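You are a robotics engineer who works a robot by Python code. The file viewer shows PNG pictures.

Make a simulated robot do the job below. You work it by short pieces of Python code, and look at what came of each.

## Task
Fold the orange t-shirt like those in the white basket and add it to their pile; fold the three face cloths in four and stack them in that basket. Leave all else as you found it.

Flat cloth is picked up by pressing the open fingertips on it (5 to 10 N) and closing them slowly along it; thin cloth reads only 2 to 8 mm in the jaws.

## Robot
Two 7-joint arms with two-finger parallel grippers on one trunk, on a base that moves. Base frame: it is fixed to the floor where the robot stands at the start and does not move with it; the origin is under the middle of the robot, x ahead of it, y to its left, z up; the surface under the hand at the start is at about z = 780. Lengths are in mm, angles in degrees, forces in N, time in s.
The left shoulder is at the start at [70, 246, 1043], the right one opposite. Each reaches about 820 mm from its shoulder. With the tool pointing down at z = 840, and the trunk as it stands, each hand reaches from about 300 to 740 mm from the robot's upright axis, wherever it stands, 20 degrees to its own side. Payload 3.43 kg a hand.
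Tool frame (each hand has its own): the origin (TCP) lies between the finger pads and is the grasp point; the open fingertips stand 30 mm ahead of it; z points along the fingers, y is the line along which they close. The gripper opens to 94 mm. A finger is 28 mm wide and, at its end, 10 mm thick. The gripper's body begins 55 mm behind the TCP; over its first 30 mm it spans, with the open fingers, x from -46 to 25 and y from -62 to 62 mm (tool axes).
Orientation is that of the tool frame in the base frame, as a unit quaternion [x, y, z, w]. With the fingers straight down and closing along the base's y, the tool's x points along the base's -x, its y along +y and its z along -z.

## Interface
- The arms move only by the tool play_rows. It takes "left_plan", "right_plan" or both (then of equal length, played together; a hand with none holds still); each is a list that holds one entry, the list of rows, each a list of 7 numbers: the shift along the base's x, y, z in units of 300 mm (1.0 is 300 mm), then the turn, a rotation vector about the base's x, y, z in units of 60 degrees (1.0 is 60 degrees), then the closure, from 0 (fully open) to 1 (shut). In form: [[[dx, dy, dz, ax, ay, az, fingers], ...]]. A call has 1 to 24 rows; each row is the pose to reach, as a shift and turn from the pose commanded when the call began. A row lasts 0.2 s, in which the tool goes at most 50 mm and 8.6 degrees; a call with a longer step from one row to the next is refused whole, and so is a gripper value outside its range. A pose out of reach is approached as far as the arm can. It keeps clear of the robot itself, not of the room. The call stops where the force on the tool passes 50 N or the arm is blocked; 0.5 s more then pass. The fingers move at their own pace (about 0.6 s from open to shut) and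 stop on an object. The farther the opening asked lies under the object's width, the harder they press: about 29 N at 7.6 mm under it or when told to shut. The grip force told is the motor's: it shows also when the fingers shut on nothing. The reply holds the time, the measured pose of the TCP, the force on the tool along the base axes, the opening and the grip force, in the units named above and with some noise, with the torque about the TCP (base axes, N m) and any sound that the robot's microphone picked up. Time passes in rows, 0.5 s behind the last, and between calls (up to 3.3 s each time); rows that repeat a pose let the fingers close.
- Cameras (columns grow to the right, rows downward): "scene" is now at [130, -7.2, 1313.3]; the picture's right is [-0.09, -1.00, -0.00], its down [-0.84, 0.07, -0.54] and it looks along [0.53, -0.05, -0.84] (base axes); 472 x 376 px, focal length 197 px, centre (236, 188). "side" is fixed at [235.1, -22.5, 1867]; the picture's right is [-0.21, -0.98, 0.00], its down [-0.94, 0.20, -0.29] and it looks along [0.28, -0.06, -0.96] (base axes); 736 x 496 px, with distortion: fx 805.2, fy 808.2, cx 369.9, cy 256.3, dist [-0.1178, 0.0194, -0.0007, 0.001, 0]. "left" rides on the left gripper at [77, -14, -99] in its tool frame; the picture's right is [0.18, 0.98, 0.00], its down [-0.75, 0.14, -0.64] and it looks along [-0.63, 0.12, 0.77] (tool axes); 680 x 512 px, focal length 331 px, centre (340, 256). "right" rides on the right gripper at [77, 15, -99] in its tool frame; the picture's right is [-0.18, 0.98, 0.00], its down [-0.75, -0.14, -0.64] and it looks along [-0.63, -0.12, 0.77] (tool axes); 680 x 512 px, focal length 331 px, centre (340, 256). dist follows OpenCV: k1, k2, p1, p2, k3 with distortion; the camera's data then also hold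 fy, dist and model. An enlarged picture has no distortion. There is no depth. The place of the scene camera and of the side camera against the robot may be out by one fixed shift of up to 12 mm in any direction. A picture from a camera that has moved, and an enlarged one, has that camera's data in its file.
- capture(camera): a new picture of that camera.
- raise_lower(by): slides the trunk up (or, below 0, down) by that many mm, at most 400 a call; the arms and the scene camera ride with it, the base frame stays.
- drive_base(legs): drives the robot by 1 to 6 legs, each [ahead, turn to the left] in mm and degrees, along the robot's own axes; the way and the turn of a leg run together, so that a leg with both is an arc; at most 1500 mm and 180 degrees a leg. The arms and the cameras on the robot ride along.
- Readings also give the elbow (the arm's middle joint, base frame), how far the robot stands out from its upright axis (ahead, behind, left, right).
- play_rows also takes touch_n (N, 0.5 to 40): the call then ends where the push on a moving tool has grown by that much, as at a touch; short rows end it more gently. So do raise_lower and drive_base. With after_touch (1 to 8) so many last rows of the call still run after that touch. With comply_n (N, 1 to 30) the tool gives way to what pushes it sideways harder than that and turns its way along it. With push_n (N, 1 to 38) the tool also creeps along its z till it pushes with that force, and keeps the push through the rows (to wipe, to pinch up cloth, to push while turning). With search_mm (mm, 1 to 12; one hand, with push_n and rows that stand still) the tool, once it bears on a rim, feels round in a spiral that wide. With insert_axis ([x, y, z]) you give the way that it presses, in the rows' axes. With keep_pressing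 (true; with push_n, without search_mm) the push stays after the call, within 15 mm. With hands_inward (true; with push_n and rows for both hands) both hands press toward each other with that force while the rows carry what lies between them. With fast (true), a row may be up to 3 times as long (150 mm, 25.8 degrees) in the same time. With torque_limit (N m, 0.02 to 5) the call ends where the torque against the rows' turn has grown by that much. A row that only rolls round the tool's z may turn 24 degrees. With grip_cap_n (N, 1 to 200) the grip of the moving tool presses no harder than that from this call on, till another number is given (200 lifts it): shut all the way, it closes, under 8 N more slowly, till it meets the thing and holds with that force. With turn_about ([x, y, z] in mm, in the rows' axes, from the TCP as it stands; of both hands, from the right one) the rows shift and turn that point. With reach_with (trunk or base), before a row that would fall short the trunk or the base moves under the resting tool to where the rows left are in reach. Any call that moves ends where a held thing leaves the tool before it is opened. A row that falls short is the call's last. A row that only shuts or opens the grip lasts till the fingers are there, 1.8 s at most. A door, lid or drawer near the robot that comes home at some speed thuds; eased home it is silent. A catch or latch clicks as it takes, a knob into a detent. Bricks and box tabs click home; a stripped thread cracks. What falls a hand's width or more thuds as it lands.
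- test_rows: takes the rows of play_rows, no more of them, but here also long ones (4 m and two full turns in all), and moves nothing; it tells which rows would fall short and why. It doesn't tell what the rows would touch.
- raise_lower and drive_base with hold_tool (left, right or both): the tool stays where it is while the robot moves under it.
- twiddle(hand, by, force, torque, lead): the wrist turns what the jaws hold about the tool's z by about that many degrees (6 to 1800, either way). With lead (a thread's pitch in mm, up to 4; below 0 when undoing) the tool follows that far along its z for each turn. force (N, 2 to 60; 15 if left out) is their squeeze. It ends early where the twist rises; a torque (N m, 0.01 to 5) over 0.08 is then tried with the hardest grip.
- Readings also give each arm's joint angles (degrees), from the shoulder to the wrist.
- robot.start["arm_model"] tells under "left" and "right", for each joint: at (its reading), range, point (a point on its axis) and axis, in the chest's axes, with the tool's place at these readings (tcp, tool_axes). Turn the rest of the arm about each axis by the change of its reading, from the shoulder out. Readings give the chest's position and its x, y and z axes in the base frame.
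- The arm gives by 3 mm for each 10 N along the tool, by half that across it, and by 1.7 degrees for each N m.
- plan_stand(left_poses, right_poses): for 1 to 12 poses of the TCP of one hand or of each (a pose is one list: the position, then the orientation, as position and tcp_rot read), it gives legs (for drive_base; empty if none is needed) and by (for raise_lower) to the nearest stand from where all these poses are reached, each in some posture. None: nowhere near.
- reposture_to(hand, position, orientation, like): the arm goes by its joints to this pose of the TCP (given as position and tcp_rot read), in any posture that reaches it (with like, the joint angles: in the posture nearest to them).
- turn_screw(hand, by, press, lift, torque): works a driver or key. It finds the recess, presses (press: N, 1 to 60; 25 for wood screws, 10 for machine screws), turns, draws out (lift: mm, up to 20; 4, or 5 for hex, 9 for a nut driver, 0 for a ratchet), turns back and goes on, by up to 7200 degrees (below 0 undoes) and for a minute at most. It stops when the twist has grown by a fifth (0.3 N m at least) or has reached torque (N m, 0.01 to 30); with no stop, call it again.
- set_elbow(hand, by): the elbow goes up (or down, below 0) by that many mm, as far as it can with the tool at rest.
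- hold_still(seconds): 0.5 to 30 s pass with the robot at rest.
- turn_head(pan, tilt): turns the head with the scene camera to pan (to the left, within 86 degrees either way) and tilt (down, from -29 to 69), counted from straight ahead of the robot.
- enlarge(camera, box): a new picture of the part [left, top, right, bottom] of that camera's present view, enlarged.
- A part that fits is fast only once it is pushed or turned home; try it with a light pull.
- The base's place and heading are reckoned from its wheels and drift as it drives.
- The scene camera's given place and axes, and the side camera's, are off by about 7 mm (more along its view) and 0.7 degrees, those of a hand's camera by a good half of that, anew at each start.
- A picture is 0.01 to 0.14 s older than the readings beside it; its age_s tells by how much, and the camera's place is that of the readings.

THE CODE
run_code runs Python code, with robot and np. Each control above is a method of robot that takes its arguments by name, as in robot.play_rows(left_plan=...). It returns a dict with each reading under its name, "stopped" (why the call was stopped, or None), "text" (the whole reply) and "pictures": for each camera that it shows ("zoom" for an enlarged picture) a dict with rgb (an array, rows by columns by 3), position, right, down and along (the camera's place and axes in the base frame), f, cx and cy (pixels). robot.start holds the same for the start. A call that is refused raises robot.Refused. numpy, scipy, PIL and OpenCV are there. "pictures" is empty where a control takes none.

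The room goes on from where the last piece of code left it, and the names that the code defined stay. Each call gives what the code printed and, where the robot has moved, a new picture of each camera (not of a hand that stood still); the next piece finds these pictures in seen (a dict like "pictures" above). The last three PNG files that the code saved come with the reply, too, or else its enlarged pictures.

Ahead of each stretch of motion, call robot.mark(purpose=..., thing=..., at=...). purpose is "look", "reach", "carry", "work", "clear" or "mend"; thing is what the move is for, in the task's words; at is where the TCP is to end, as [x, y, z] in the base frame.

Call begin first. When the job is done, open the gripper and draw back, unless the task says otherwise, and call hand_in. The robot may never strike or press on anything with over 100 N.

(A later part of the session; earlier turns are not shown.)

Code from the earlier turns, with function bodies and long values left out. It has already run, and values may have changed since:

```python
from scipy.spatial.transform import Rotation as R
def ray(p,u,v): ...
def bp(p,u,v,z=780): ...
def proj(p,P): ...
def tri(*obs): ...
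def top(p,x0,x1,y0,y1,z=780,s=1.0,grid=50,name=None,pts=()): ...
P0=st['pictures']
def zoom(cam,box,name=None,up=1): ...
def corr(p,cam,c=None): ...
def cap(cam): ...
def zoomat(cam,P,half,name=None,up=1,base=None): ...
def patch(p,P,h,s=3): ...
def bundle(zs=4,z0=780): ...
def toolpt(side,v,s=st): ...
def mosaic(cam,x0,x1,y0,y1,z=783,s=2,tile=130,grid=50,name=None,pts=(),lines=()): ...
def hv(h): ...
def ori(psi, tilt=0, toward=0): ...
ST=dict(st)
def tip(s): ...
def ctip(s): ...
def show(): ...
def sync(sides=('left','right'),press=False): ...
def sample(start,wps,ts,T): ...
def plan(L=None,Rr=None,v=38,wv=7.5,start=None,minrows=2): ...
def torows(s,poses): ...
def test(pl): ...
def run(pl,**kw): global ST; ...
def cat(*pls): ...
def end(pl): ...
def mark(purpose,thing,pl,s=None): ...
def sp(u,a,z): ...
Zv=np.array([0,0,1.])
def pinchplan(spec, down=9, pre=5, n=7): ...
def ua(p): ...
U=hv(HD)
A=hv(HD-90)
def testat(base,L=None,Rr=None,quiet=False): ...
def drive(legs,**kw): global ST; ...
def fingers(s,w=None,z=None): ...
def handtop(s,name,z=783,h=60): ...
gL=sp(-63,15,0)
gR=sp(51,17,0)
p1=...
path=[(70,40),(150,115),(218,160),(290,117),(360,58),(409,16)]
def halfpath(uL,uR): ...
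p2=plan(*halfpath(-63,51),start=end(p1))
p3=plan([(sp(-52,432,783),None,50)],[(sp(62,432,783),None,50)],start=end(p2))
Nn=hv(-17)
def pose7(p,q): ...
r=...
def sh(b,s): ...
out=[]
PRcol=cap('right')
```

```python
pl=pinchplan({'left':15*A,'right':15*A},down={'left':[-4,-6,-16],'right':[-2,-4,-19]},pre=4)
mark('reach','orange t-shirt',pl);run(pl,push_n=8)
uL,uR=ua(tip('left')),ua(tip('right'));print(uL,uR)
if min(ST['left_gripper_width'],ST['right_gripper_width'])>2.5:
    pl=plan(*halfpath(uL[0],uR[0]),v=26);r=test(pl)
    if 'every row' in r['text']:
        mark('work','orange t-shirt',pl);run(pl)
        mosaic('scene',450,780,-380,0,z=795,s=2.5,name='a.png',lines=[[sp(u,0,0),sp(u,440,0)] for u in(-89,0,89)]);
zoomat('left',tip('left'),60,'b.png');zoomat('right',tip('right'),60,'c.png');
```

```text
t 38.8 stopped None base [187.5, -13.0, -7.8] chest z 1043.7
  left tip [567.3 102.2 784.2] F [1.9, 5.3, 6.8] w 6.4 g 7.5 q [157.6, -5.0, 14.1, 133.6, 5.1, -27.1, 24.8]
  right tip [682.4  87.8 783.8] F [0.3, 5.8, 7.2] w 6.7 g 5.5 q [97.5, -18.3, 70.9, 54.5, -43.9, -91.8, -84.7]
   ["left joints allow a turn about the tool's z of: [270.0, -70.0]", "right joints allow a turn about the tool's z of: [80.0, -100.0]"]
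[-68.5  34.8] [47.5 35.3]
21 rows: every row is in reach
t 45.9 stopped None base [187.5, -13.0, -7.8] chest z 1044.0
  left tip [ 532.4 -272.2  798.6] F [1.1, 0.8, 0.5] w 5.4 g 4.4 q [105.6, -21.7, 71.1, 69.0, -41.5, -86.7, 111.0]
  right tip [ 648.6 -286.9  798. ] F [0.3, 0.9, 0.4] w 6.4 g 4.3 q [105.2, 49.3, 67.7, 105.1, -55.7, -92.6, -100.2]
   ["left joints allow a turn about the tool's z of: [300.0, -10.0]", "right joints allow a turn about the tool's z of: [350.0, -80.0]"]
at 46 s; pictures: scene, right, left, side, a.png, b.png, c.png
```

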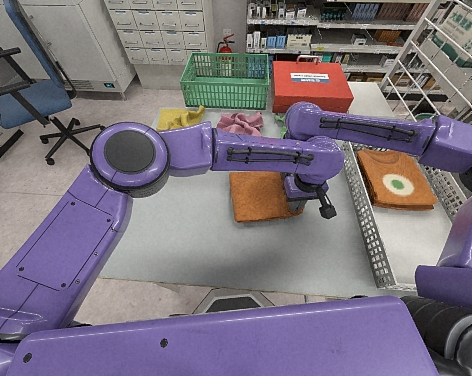

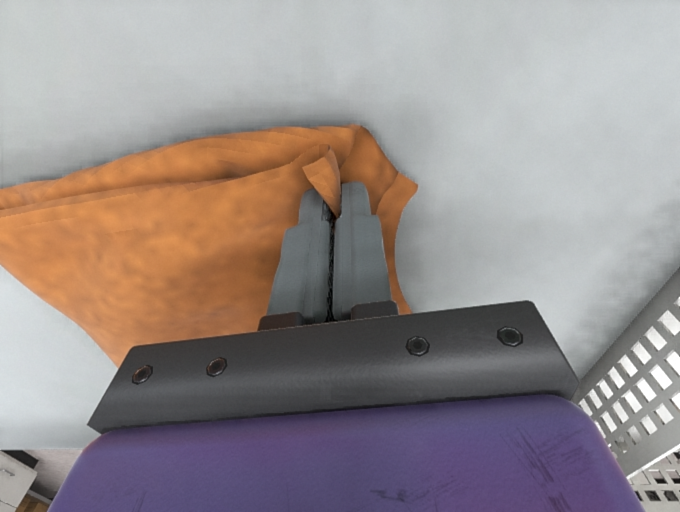

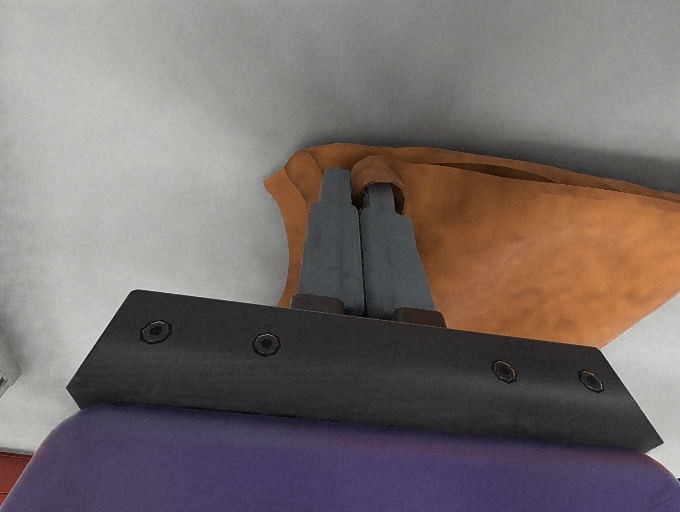

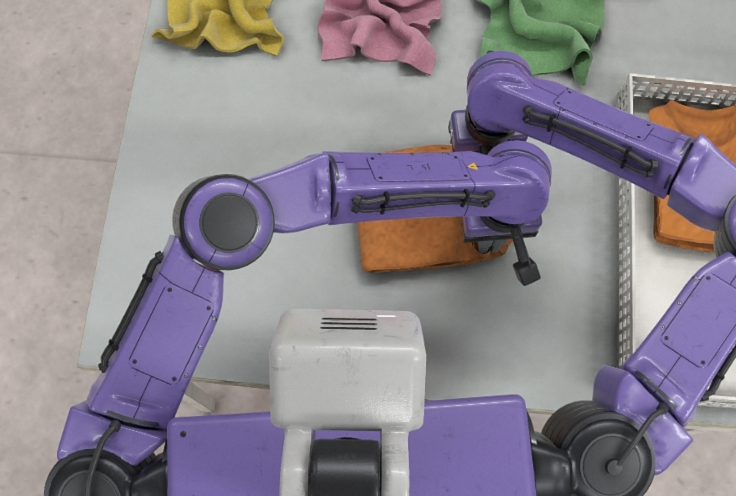

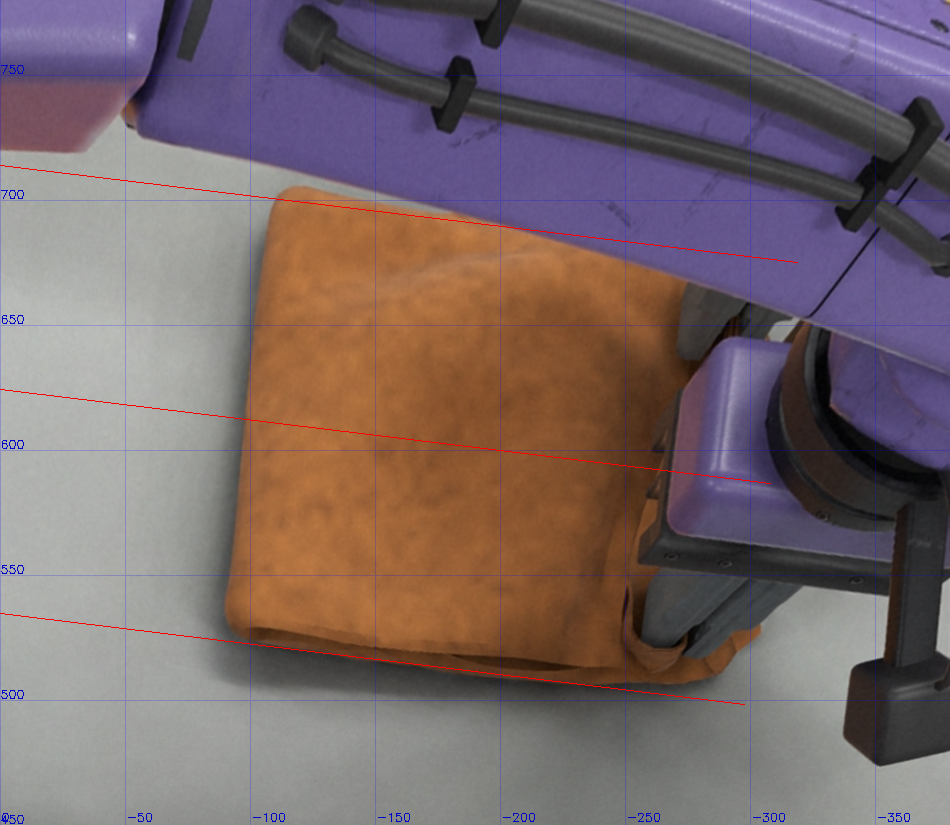

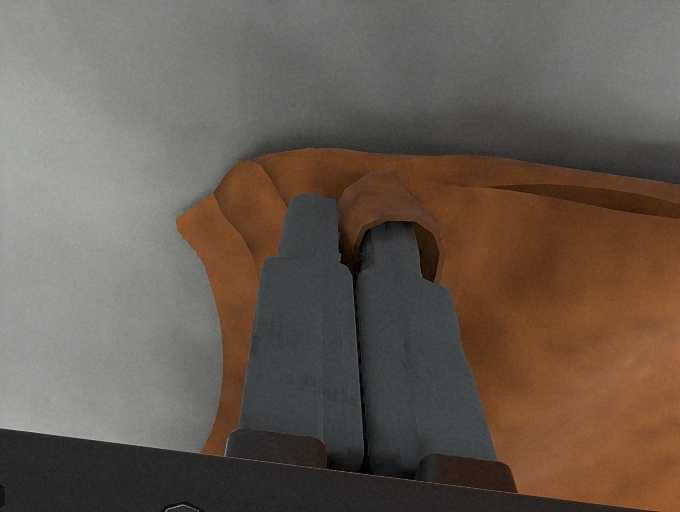

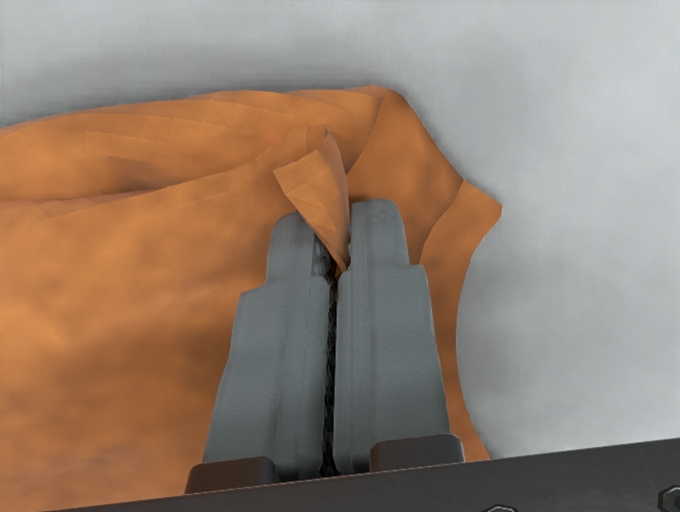

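```python
tl,tr=ctip('left'),ctip('right')
a=plan([(tl+21*A+2*Zv,None,50)],[(tr+21*A+2*Zv,None,50)],minrows=4)
b=plan([(tl+23*A+36*Zv+2*U,None,50)],[(tr+23*A+36*Zv+5*U,None,50)],start=end(a),v=20)
pl=cat(a,b);r=test(pl)
if 'every row' in r['text']:
    mark('reach','orange t-shirt',pl);run(pl)
    mosaic('scene',450,780,-380,0,z=790,s=2.5,name='a.png');
    zoomat('left',tip('left')-45*Zv,70,'b.png');zoomat('right',tip('right')-45*Zv,70,'c.png');
```

```text
8 rows: left hand would fall short: row 6, 7, 8 (row 6: joint 2 at its end (1 is at the shoulder); short by 9.0 mm and 0.0 degrees; no clear posture reaches the last pose from here; it does with the base 100.0 mm ahead and 0.0 to the left; it does with the tool turned by [-15.0, 2.0, 0.0] degrees about the base axes; with reach_with the robot looks for a place from which the rows are in reach)
at 46 s; pictures: scene, side
```

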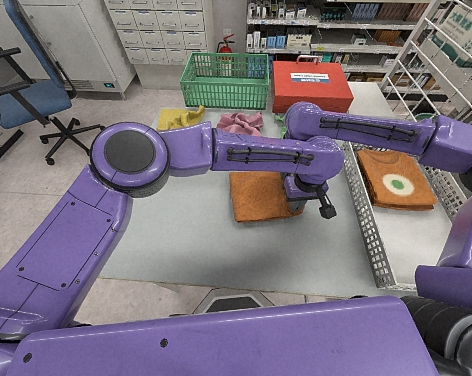

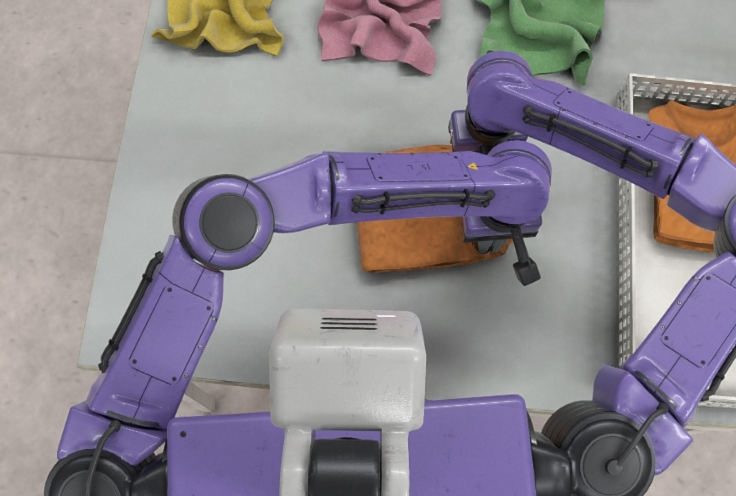

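```python
a=plan([(tl+21*A+2*Zv,ori(-7,3,-97),50)],[(tr+21*A+2*Zv,None,50)],minrows=4)
b=plan([(tl+23*A+36*Zv+2*U,ori(-7,7,-97),50)],[(tr+23*A+36*Zv+5*U,None,50)],start=end(a),v=20)
pl=cat(a,b);r=test(pl)
if 'every row' in r['text']:
    mark('reach','orange t-shirt',pl);run(pl)
    mosaic('scene',450,780,-380,0,z=790,s=2.5,name='a.png');
    zoomat('left',tip('left')-45*Zv,70,'b.png');zoomat('right',tip('right')-45*Zv,70,'c.png');
```

```text
8 rows: every row is in reach
t 48.2 stopped None base [187.5, -13.0, -7.8] chest z 1042.9
  left tip [ 532.3 -295.7  834.4] F [1.0, 0.8, -1.4] w 50.2 g 0.1 q [105.8, -19.2, 76.9, 69.7, -44.1, -84.8, 110.3]
  right tip [ 650.8 -310.5  833.8] F [-0.6, 0.5, -0.2] w 50.4 g 0.0 q [108.7, 52.5, 69.3, 104.3, -50.5, -98.5, -101.7]
   ["left joints allow a turn about the tool's z of: [300.0, -50.0]", "right joints allow a turn about the tool's z of: [350.0, -80.0]"]
at 49 s; pictures: scene, right, left, side, a.png, b.png, c.png
```

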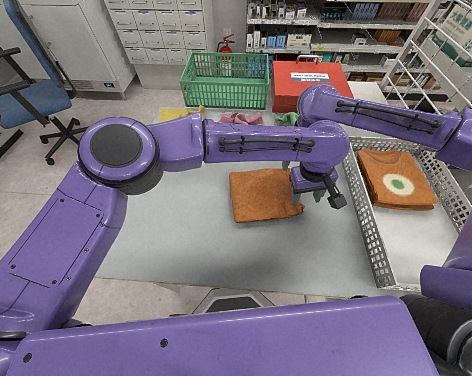

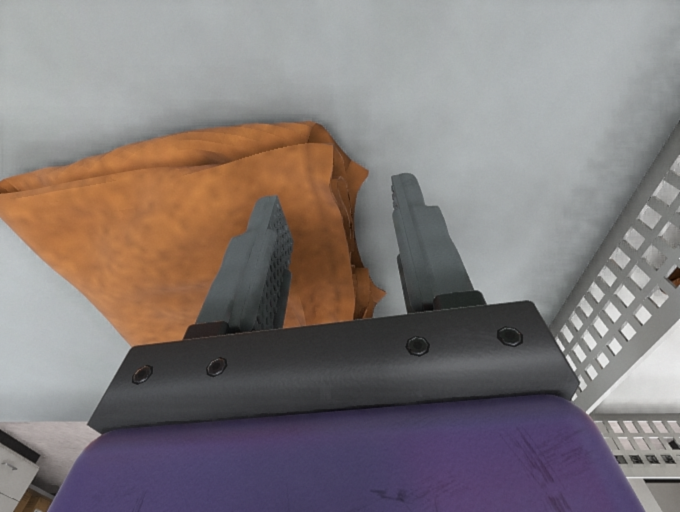

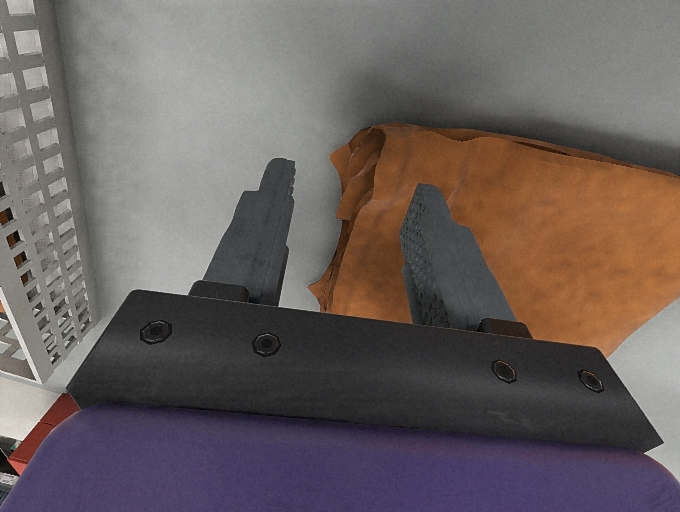

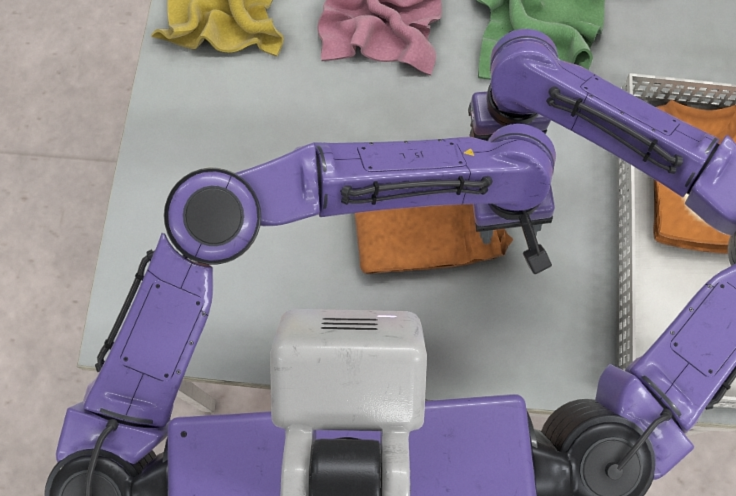

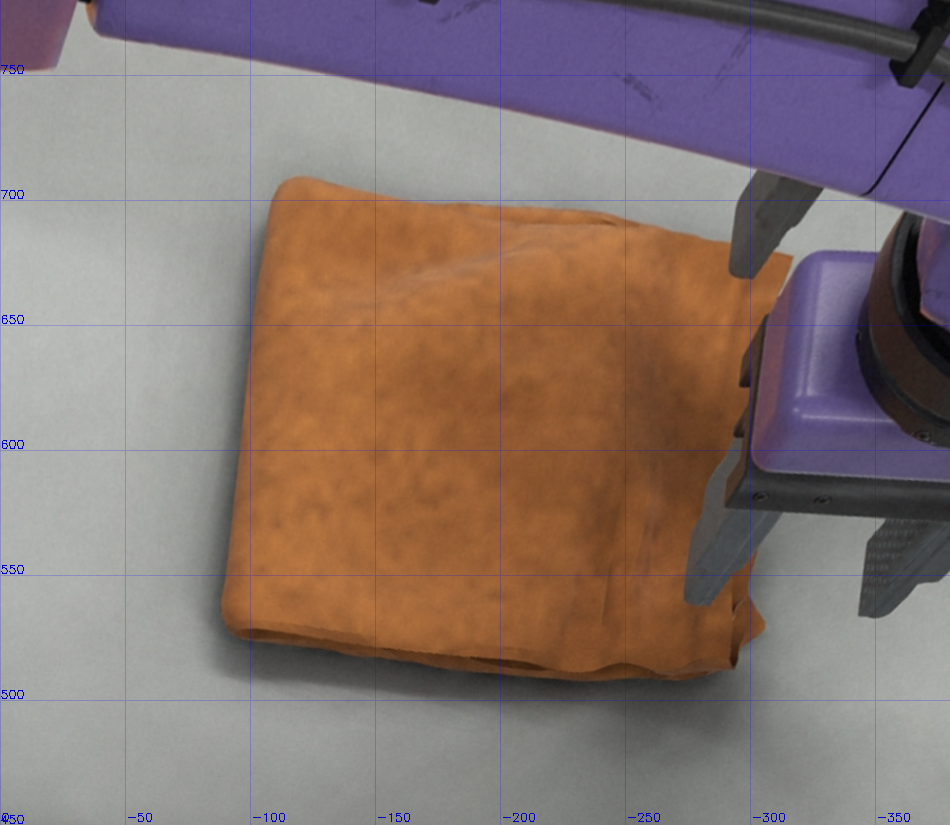

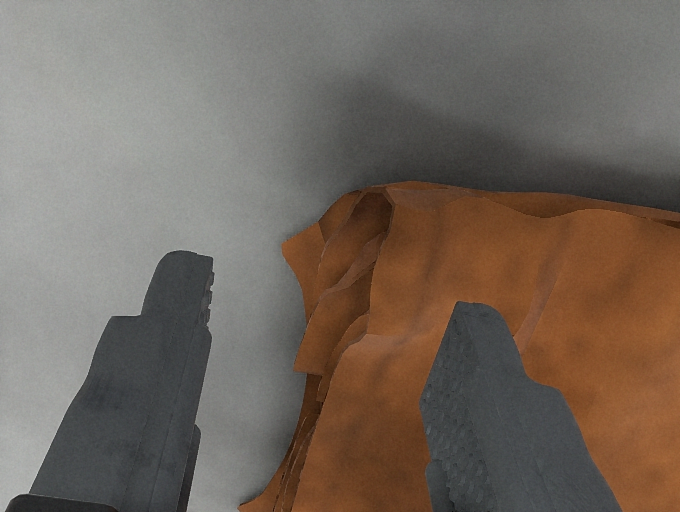

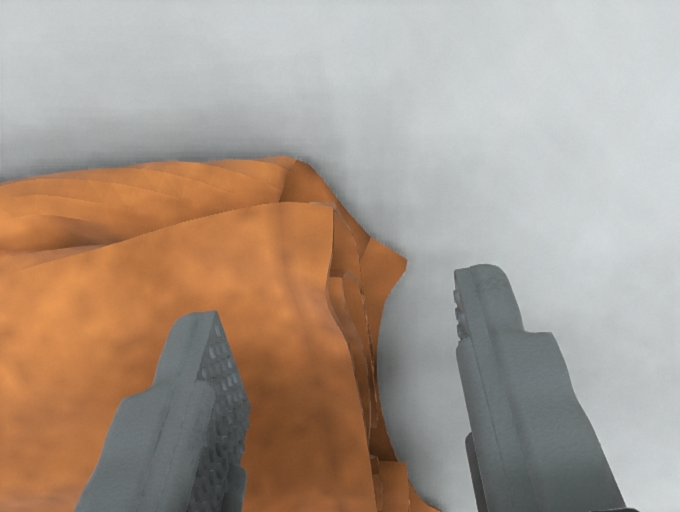

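```python
q=ori(-96.35);old=dict(position=np.array([487.9,126.6,822.3])+q.apply([77,-14,-99]),right=q.apply([.183,.983,0]),down=q.apply([-.753,.14,-.643]),along=q.apply([-.632,.118,.766]),f=330.7,cx=340,cy=256)
old=corr(old,'left');X,e=tri((old,195,145),(corr(P0['scene'],'scene'),252.2,296.6));print('plate',X,e)
print('col foot',bp(old,80,155,X[2]),bp(old,15,10,X[2]),bp(old,45,163,X[2]),'plate',bp(old,155,190,X[2]))
def hitplane(p,u,v,xl):
    o,d=ray(p,u,v);n=hv(-7.8);b=np.array([187.5,-13,0]);t=(xl-(o-b)@n)/(d@n);P=o+t*d;return (P-b)@hv(82.2),P[2]
for uv in((628,435),(679,397)): print('chest low edge',hitplane(PRcol,*uv,135),hitplane(PRcol,*uv,0))
print('col left edge',hitplane(PRcol,540,305,-50),hitplane(PRcol,620,410,-50))
handtop('left','a.png',785);handtop('right','b.png',785)
```

```text
plate [189.9 -89.9 235.7] [0.7, 0.7]
col foot [ -62.4 -130.2  235.7] [-62.5 121.5 235.7] [-146.9 -154.8  235.7] plate [  75.  -204.2  235.7]
chest low edge (np.float64(-38.391980460534036), np.float64(890.6267724588265)) (np.float64(88.40932166799459), np.float64(833.4991294801029))
chest low edge (np.float64(-96.6324940774755), np.float64(887.3486853579191)) (np.float64(1.6952267809646593), np.float64(828.6183971811805))
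col left edge (np.float64(147.28900868032332), np.float64(560.701001625627)) (np.float64(123.3917154115814), np.float64(782.9212694942037))
at 49 s; pictures: a.png, b.png
```

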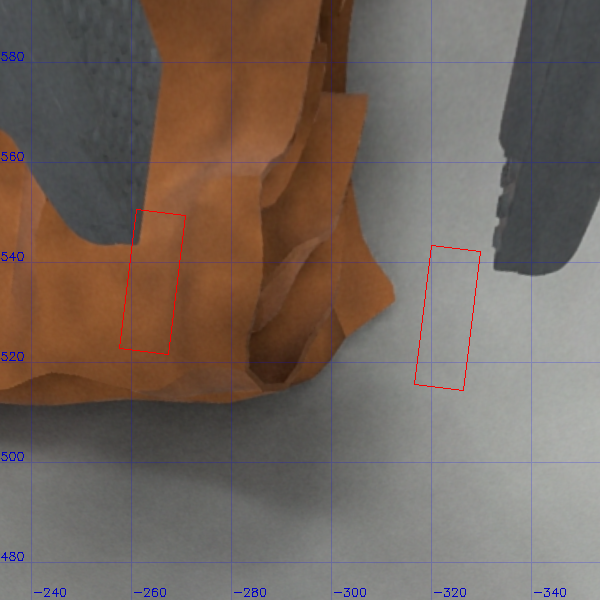

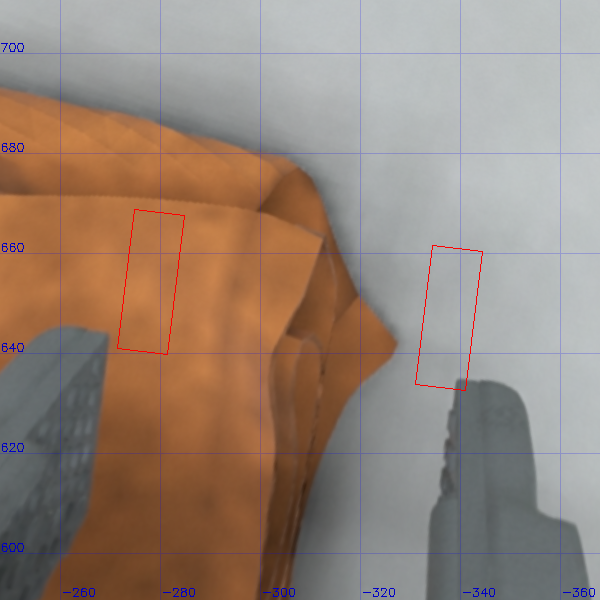

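```python
gL=np.array([534,-287,0.]);gR=np.array([650,-301,0.])
for tl_ in(0,4,7):
    print(tl_);test(plan([(gL+803*Zv,ori(-7,tl_,83),54),(gL+785*Zv,None,54)],[(gR+803*Zv,ori(173,tl_,83),54),(gR+785*Zv,None,54)]))
for h in(-14,-18,-22): testat((187.5,-13,h),[(gL+830*Zv,ori(-7,3,83),54),(gL+785*Zv,ori(-7,7,83),54)],[(gR+830*Zv,ori(173,3,83),54),(gR+785*Zv,ori(173,7,83),54)])
PH=-14.3;Pn=hv(PH);Pt=hv(PH+90);Pf=np.array([465,-591,0.])  # middle of the pile's fold edge
def pair(c,h,tilt=0,half=58,w=0):
    c=np.array(c,float)
    return (c+half*hv(h+90),ori(h-90,tilt,h),w),(c-half*hv(h+90),ori(h+90,tilt,h),w)
for b in[(277,-133,-53),(264,-152,-49),(256,-174,-46),(247,-209,-43),(215,-200,-45)]:
    c0=np.array([b[0],b[1],1070])+430*hv(b[2])
    W=[pair(c0,b[2]+30),pair(Pf+0*Pn+1060*Zv,PH),pair(Pf+40*Pn+970*Zv,PH),pair(Pf+120*Pn+890*Zv,PH),pair(Pf+175*Pn+835*Zv,PH,-8),pair(Pf+220*Pn+835*Zv,PH,0)]
    testat(b,[w[0] for w in W],[w[1] for w in W])
```

```text
0
4 rows: every row is in reach
4
4 rows: left hand would fall short: row 3, 4 (row 3: joint 2 at its end (1 is at the shoulder); short by 16.0 mm and 3.0 degrees; no clear posture reaches the last pose from here; it does with the tool turned by [-15.0, 2.0, 0.0] degrees about the base axes; with reach_with the robot looks for a place from which the rows are in reach)
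7
5 rows: left hand would fall short: row 3, 4, 5 (row 3: joint 2 at its end (1 is at the shoulder); short by 11.0 mm and 4.0 degrees; no clear posture reaches the last pose from here; it does with the tool turned by [-15.0, 2.0, 0.0] degrees about the base axes; with reach_with the robot looks for a place from which the rows are in reach)
(187.5, -13, -14) every row is in reach
(187.5, -13, -18) left hand would fall short: row 2 (row 2: the arm would meet the other arm; short by 25.0 mm and 2.0 degrees; another posture of the arm reaches the last pose; with reach_with the robot looks for a place from which the rows are in reach)
right hand would fall short: row 2 (row 2: the arm would meet the other arm; short by 13.0 mm and 1.0 degrees; another posture of the arm reaches the last pose; with reach_with the robot looks for a place from which the rows are in reach)
(187.5, -13, -22) left hand would fall short: row 2 (row 2: the arm would meet the other arm; short by 16.0 mm and 1.0 degrees; another posture of the arm reaches the last pose; with reach_with the robot looks for a place from which the rows are in reach)
right hand would fall short: row 2 (row 2: the arm would meet the other arm; short by 13.0 mm and 1.0 degrees; another posture of the arm reaches the last pose; with reach_with the robot looks for a place from which the rows are in reach)
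(277, -133, -53) right hand would fall short: row 5, 6 (row 5: the arm is stretched; short by 16.0 mm and 2.0 degrees; no clear posture reaches the last pose from here; it does with the base 200.0 mm ahead and 0.0 to the left and the trunk moved by -150.0; it does with the tool turned by [15.0, -26.0, 0.0] degrees about the base axes; with reach_with the robot looks for a place from which the rows are in reach)
(264, -152, -49) right hand would fall short: row 6 (row 6: the arm is stretched; short by 32.0 mm and 6.0 degrees; no clear posture reaches the last pose from here; it does with the base 100.0 mm ahead and 0.0 to the left; it does with the tool turned by [13.0, -27.0, 0.0] degrees about the base axes; with reach_with the robot looks for a place from which the rows are in reach)
(256, -174, -46) every row is in reach
(247, -209, -43) every row is in reach
(215, -200, -45) right hand would fall short: row 6 (row 6: the arm is stretched; short by 37.0 mm and 7.0 degrees; no clear posture reaches the last pose from here; it does with the base 100.0 mm ahead and 0.0 to the left; it does with the tool turned by [12.0, -28.0, 0.0] degrees about the base axes; with reach_with the robot looks for a place from which the rows are in reach)
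at 49 s; pictures: scene, side
```

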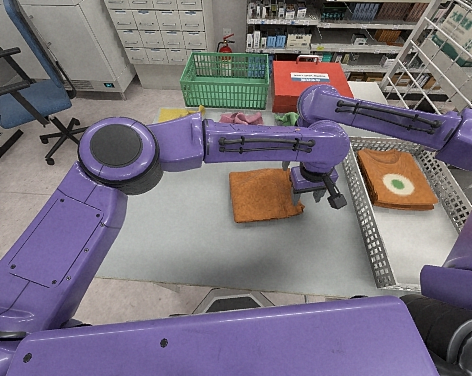

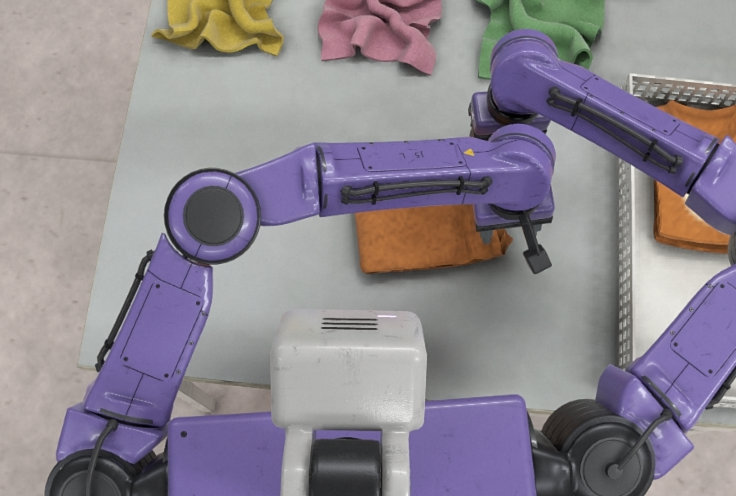

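```python
robot.mark(purpose='reach',thing='orange t-shirt',at=[650,-301,815])
drive([[0,-7.5]],hold_tool='both')
pl=plan([(gL+812*Zv,ori(-7,5,83),54),(gL+798*Zv,ori(-7,6,83),54)],[(gR+812*Zv,ori(173,5,83),54),(gR+798*Zv,ori(173,6,83),54)],v=20);r=test(pl)
if 'every row' in r['text']:
    run(pl)
    pl=pinchplan({'left':-20*A-1*Zv,'right':-20*A-1*Zv},down=13,pre=4,n=9)
    run(pl,push_n=9)
zoomat('left',tip('left'),50,'a.png',1.3);zoomat('right',tip('right'),50,'b.png',1.3);zoomat('scene',[590,-220,790],110,'c.png',2);
```

```text
t 50.8 stopped None base [185.5, -12.9, -16.0] chest z 1043.4
  left tip [ 532.  -295.7  834.2] F [1.0, -0.1, -0.8] w 50.2 g 0.1 q [107.5, -9.1, 74.9, 79.3, -45.9, -81.8, 115.2]
  right tip [ 650.3 -310.8  833.3] F [-0.1, 0.1, -0.1] w 50.4 g 0.2 q [106.6, 39.2, 70.8, 95.7, -49.1, -96.6, -105.4]
5 rows: left hand would fall short: row 3, 4, 5 (row 3: the arm would meet the other arm; short by 7.0 mm and 4.0 degrees; another posture of the arm reaches the last pose; with reach_with the robot looks for a place from which the rows are in reach)
at 51 s; pictures: scene, side, a.png, b.png, c.png
```

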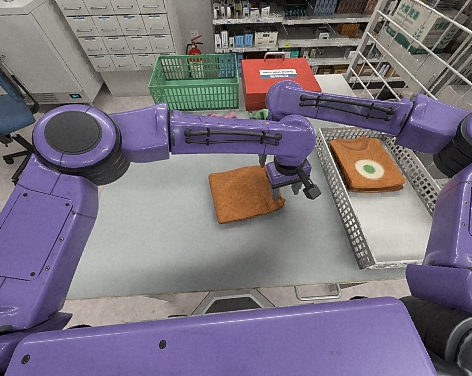

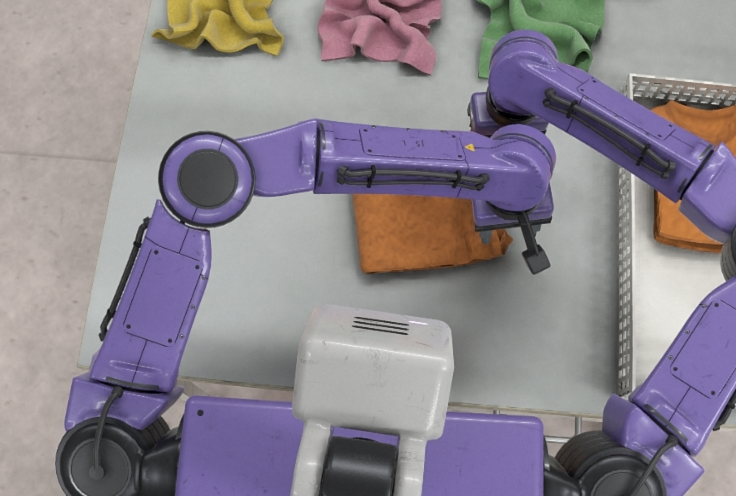

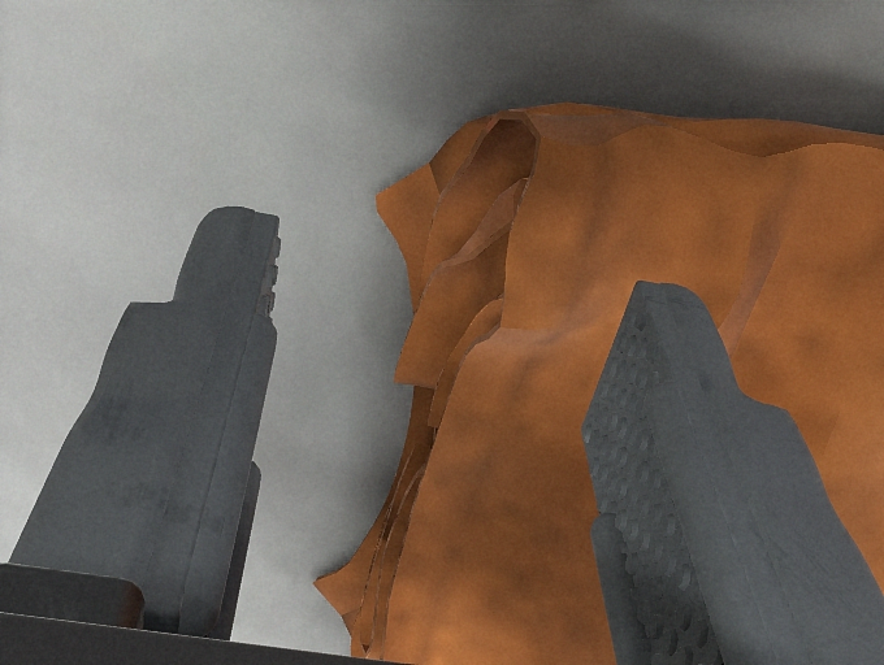

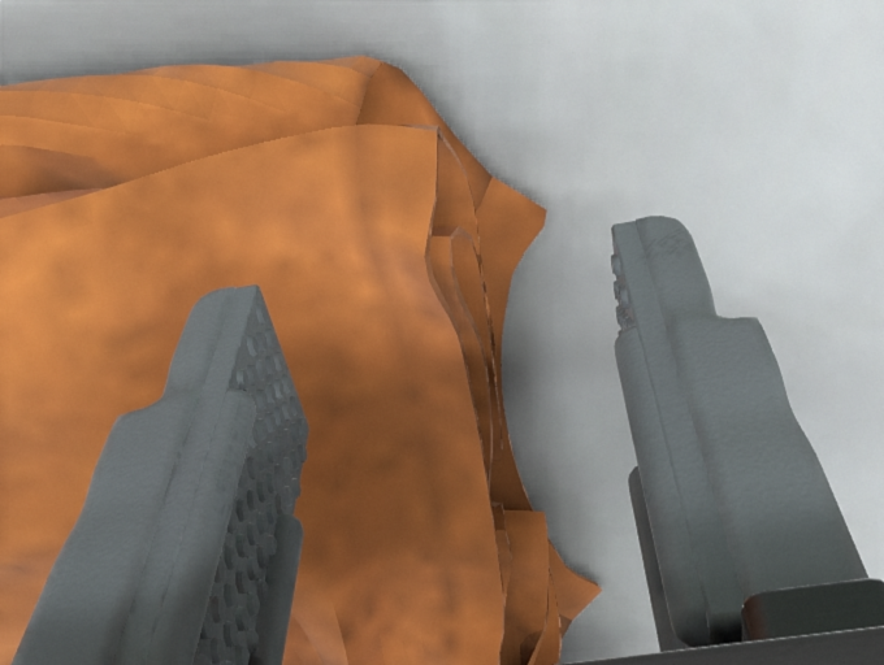

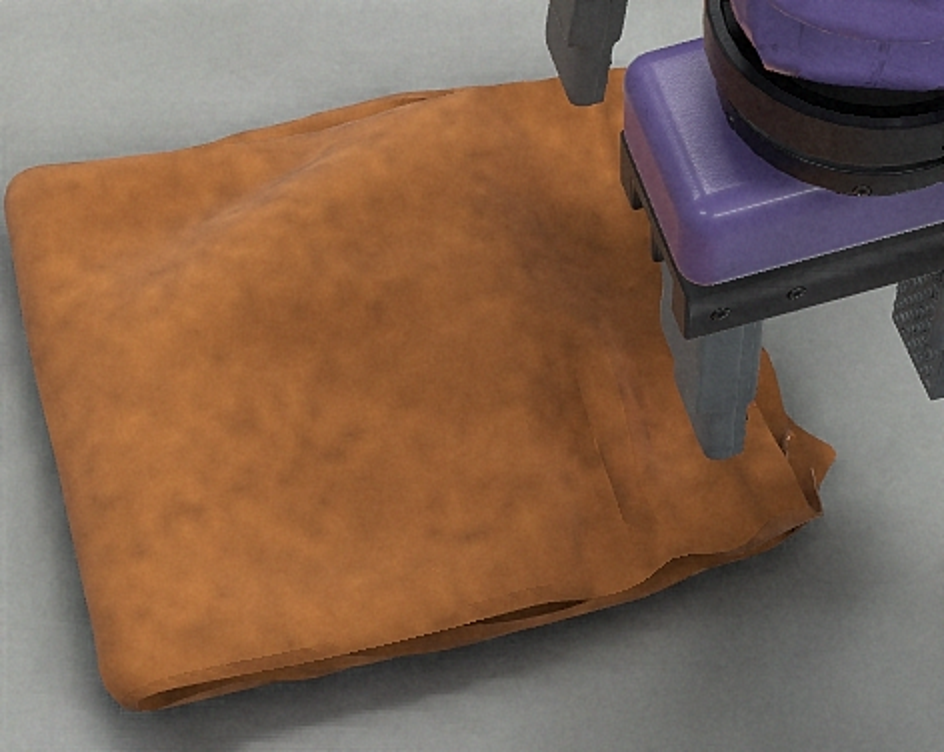

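```python
def out(q,d): return q*R.from_euler('y',-d,degrees=True)
gL=np.array([532,-287,0.]);gR=np.array([652,-301,0.])
for o in(1,2,3):
    pl=plan([(gL+812*Zv,out(ori(-7,5,83),o),54),(gL+798*Zv,out(ori(-7,6,83),o),54)],[(gR+812*Zv,out(ori(173,5,83),o),54),(gR+798*Zv,out(ori(173,6,83),o),54)],v=20)
    nx=plan([(gL+785*Zv-20*A,None,0)],[(gR+785*Zv-20*A,None,0)],start=end(pl))
    r=test(cat(pl,nx))
    if 'every row' in r['text']:
        print('o',o);mark('reach','orange t-shirt',nx);run(pl)
        pl=pinchplan({'left':-20*A-1*Zv,'right':-20*A-1*Zv},down=13,pre=4,n=9)
        run(pl,push_n=9);break
zoomat('left',tip('left'),50,'a.png',1.3);zoomat('right',tip('right'),50,'b.png',1.3);zoomat('scene',[590,-220,790],110,'c.png',2);
```

```text
10 rows: every row is in reach
o 1
t 52.3 stopped None base [185.5, -12.9, -16.0] chest z 1043.4
  left tip [ 532.  -287.1  798. ] F [0.4, -0.4, 0.4] w 53.3 g 0.1 q [106.6, -20.4, 68.1, 67.0, -37.0, -93.1, 116.9]
  right tip [ 651.7 -301.2  797.9] F [0.3, 1.4, 0.3] w 53.4 g 0.1 q [101.0, 40.5, 71.7, 94.4, -50.8, -89.4, -111.9]
   ["left joints allow a turn about the tool's z of: [310.0, -30.0]", "right joints allow a turn about the tool's z of: [350.0, -70.0]"]
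t 55.3 stopped None base [185.5, -13.0, -16.0] chest z 1043.4
  left tip [ 532.6 -269.5  787.2] F [1.2, -4.7, 7.9] w 8.2 g 7.2 q [107.7, -17.2, 66.3, 73.1, -38.7, -88.9, 116.7]
  right tip [ 653.3 -284.6  785.4] F [-1.7, -4.9, 8.3] w 8.0 g 8.0 q [100.4, 37.7, 70.5, 93.8, -52.1, -86.9, -110.6]
   ["left joints allow a turn about the tool's z of: [320.0, -50.0]", "right joints allow a turn about the tool's z of: [350.0, -70.0]"]
at 57 s; pictures: scene, right, left, side, a.png, b.png, c.png
```

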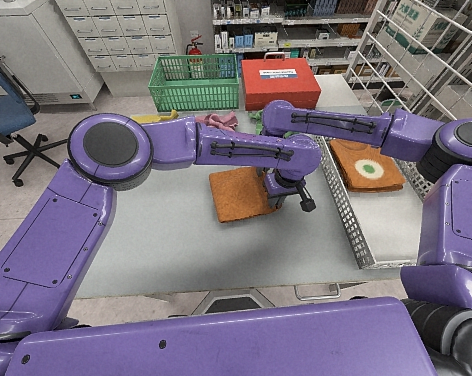

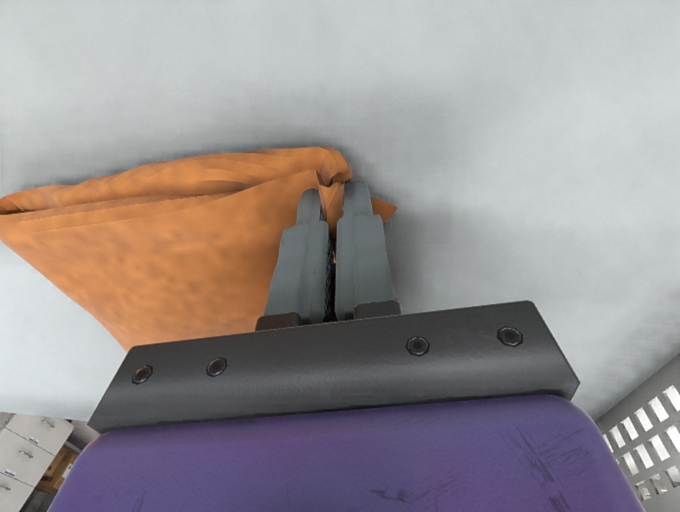

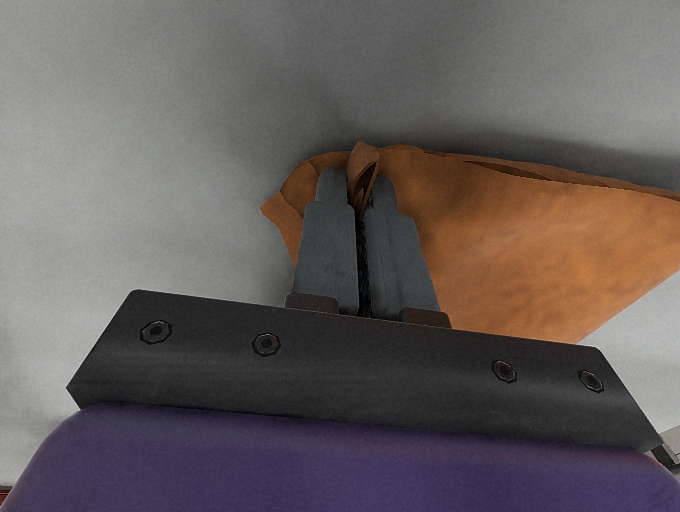

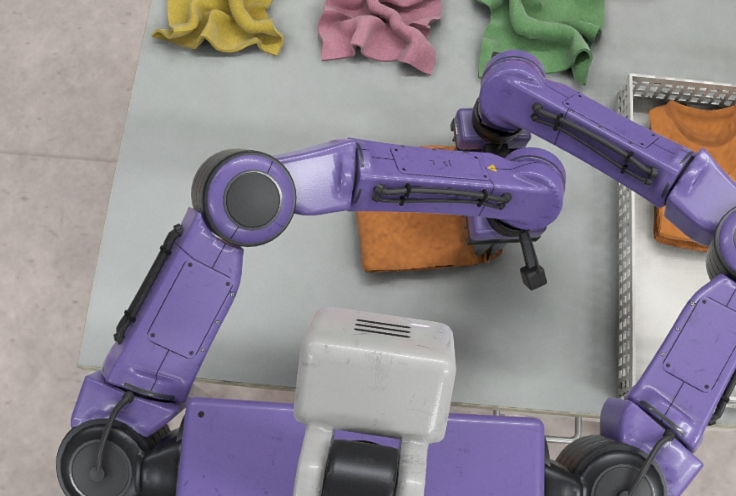

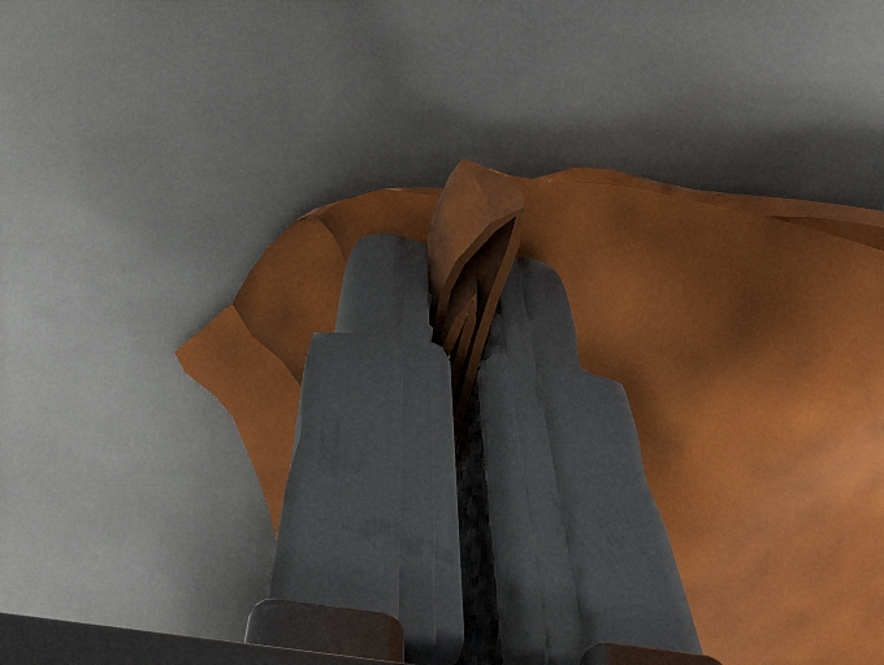

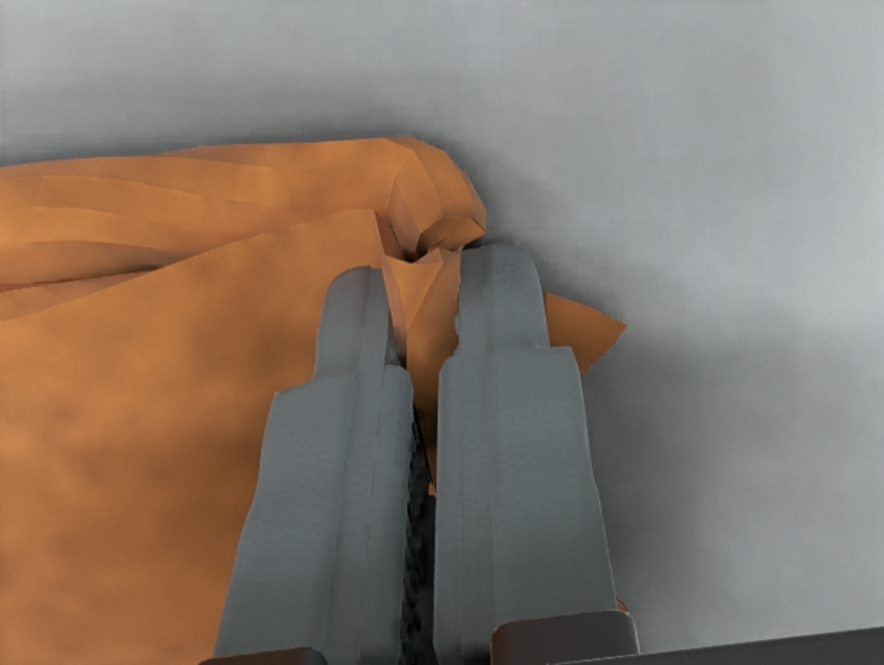

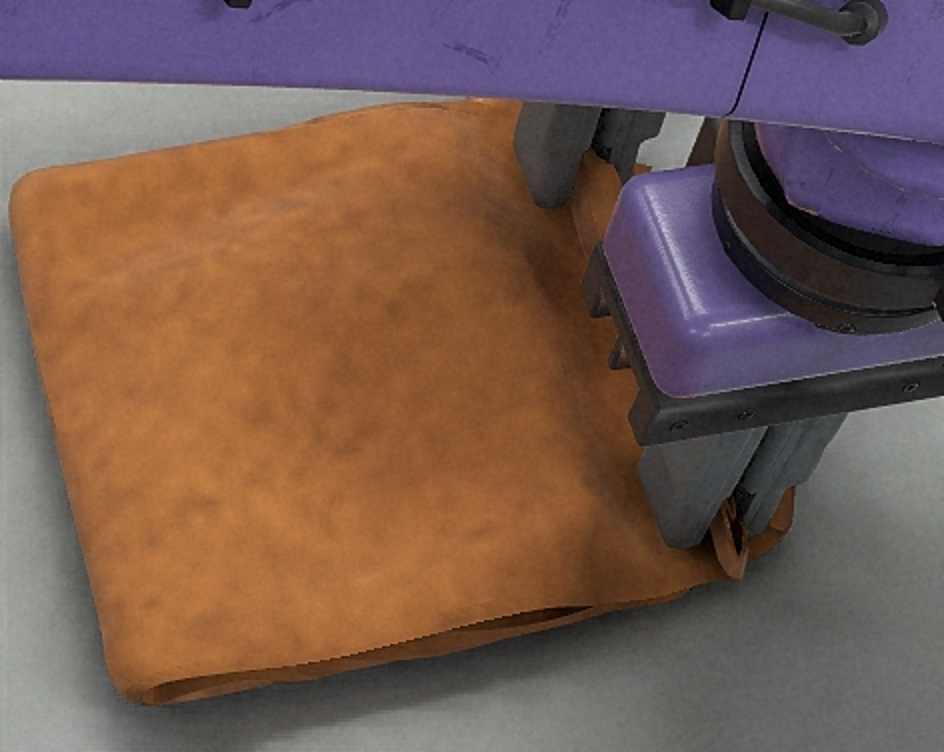

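```python
tl,tr=tip('left'),tip('right')
pl=plan([(tl+28*Zv-6*A,None,0)],[(tr+29*Zv-6*A,None,0)],v=15)
mark('carry','orange t-shirt',pl);run(pl)
zoomat('left',tip('left')-10*Zv,60,'a.png',1.3);zoomat('right',tip('right')-10*Zv,60,'b.png',1.3);zoomat('scene',[560,-250,800],70,'c.png',2);
```

```text
t 58.2 stopped None base [185.5, -12.9, -16.0] chest z 1043.4
  left tip [ 535.1 -261.2  814.4] F [1.6, -0.1, -1.0] w 4.3 g 28.8 q [111.7, -15.1, 67.6, 75.7, -35.3, -90.6, 117.1]
  right tip [ 655.  -274.7  813.4] F [-0.2, 0.2, -0.5] w 7.4 g 6.6 q [103.8, 36.9, 70.8, 94.2, -48.0, -89.4, -109.0]
   ["left joints allow a turn about the tool's z of: [330.0, -50.0]", "right joints allow a turn about the tool's z of: [340.0, -70.0]"]
at 58 s; pictures: scene, right, left, side, a.png, b.png, c.png
```

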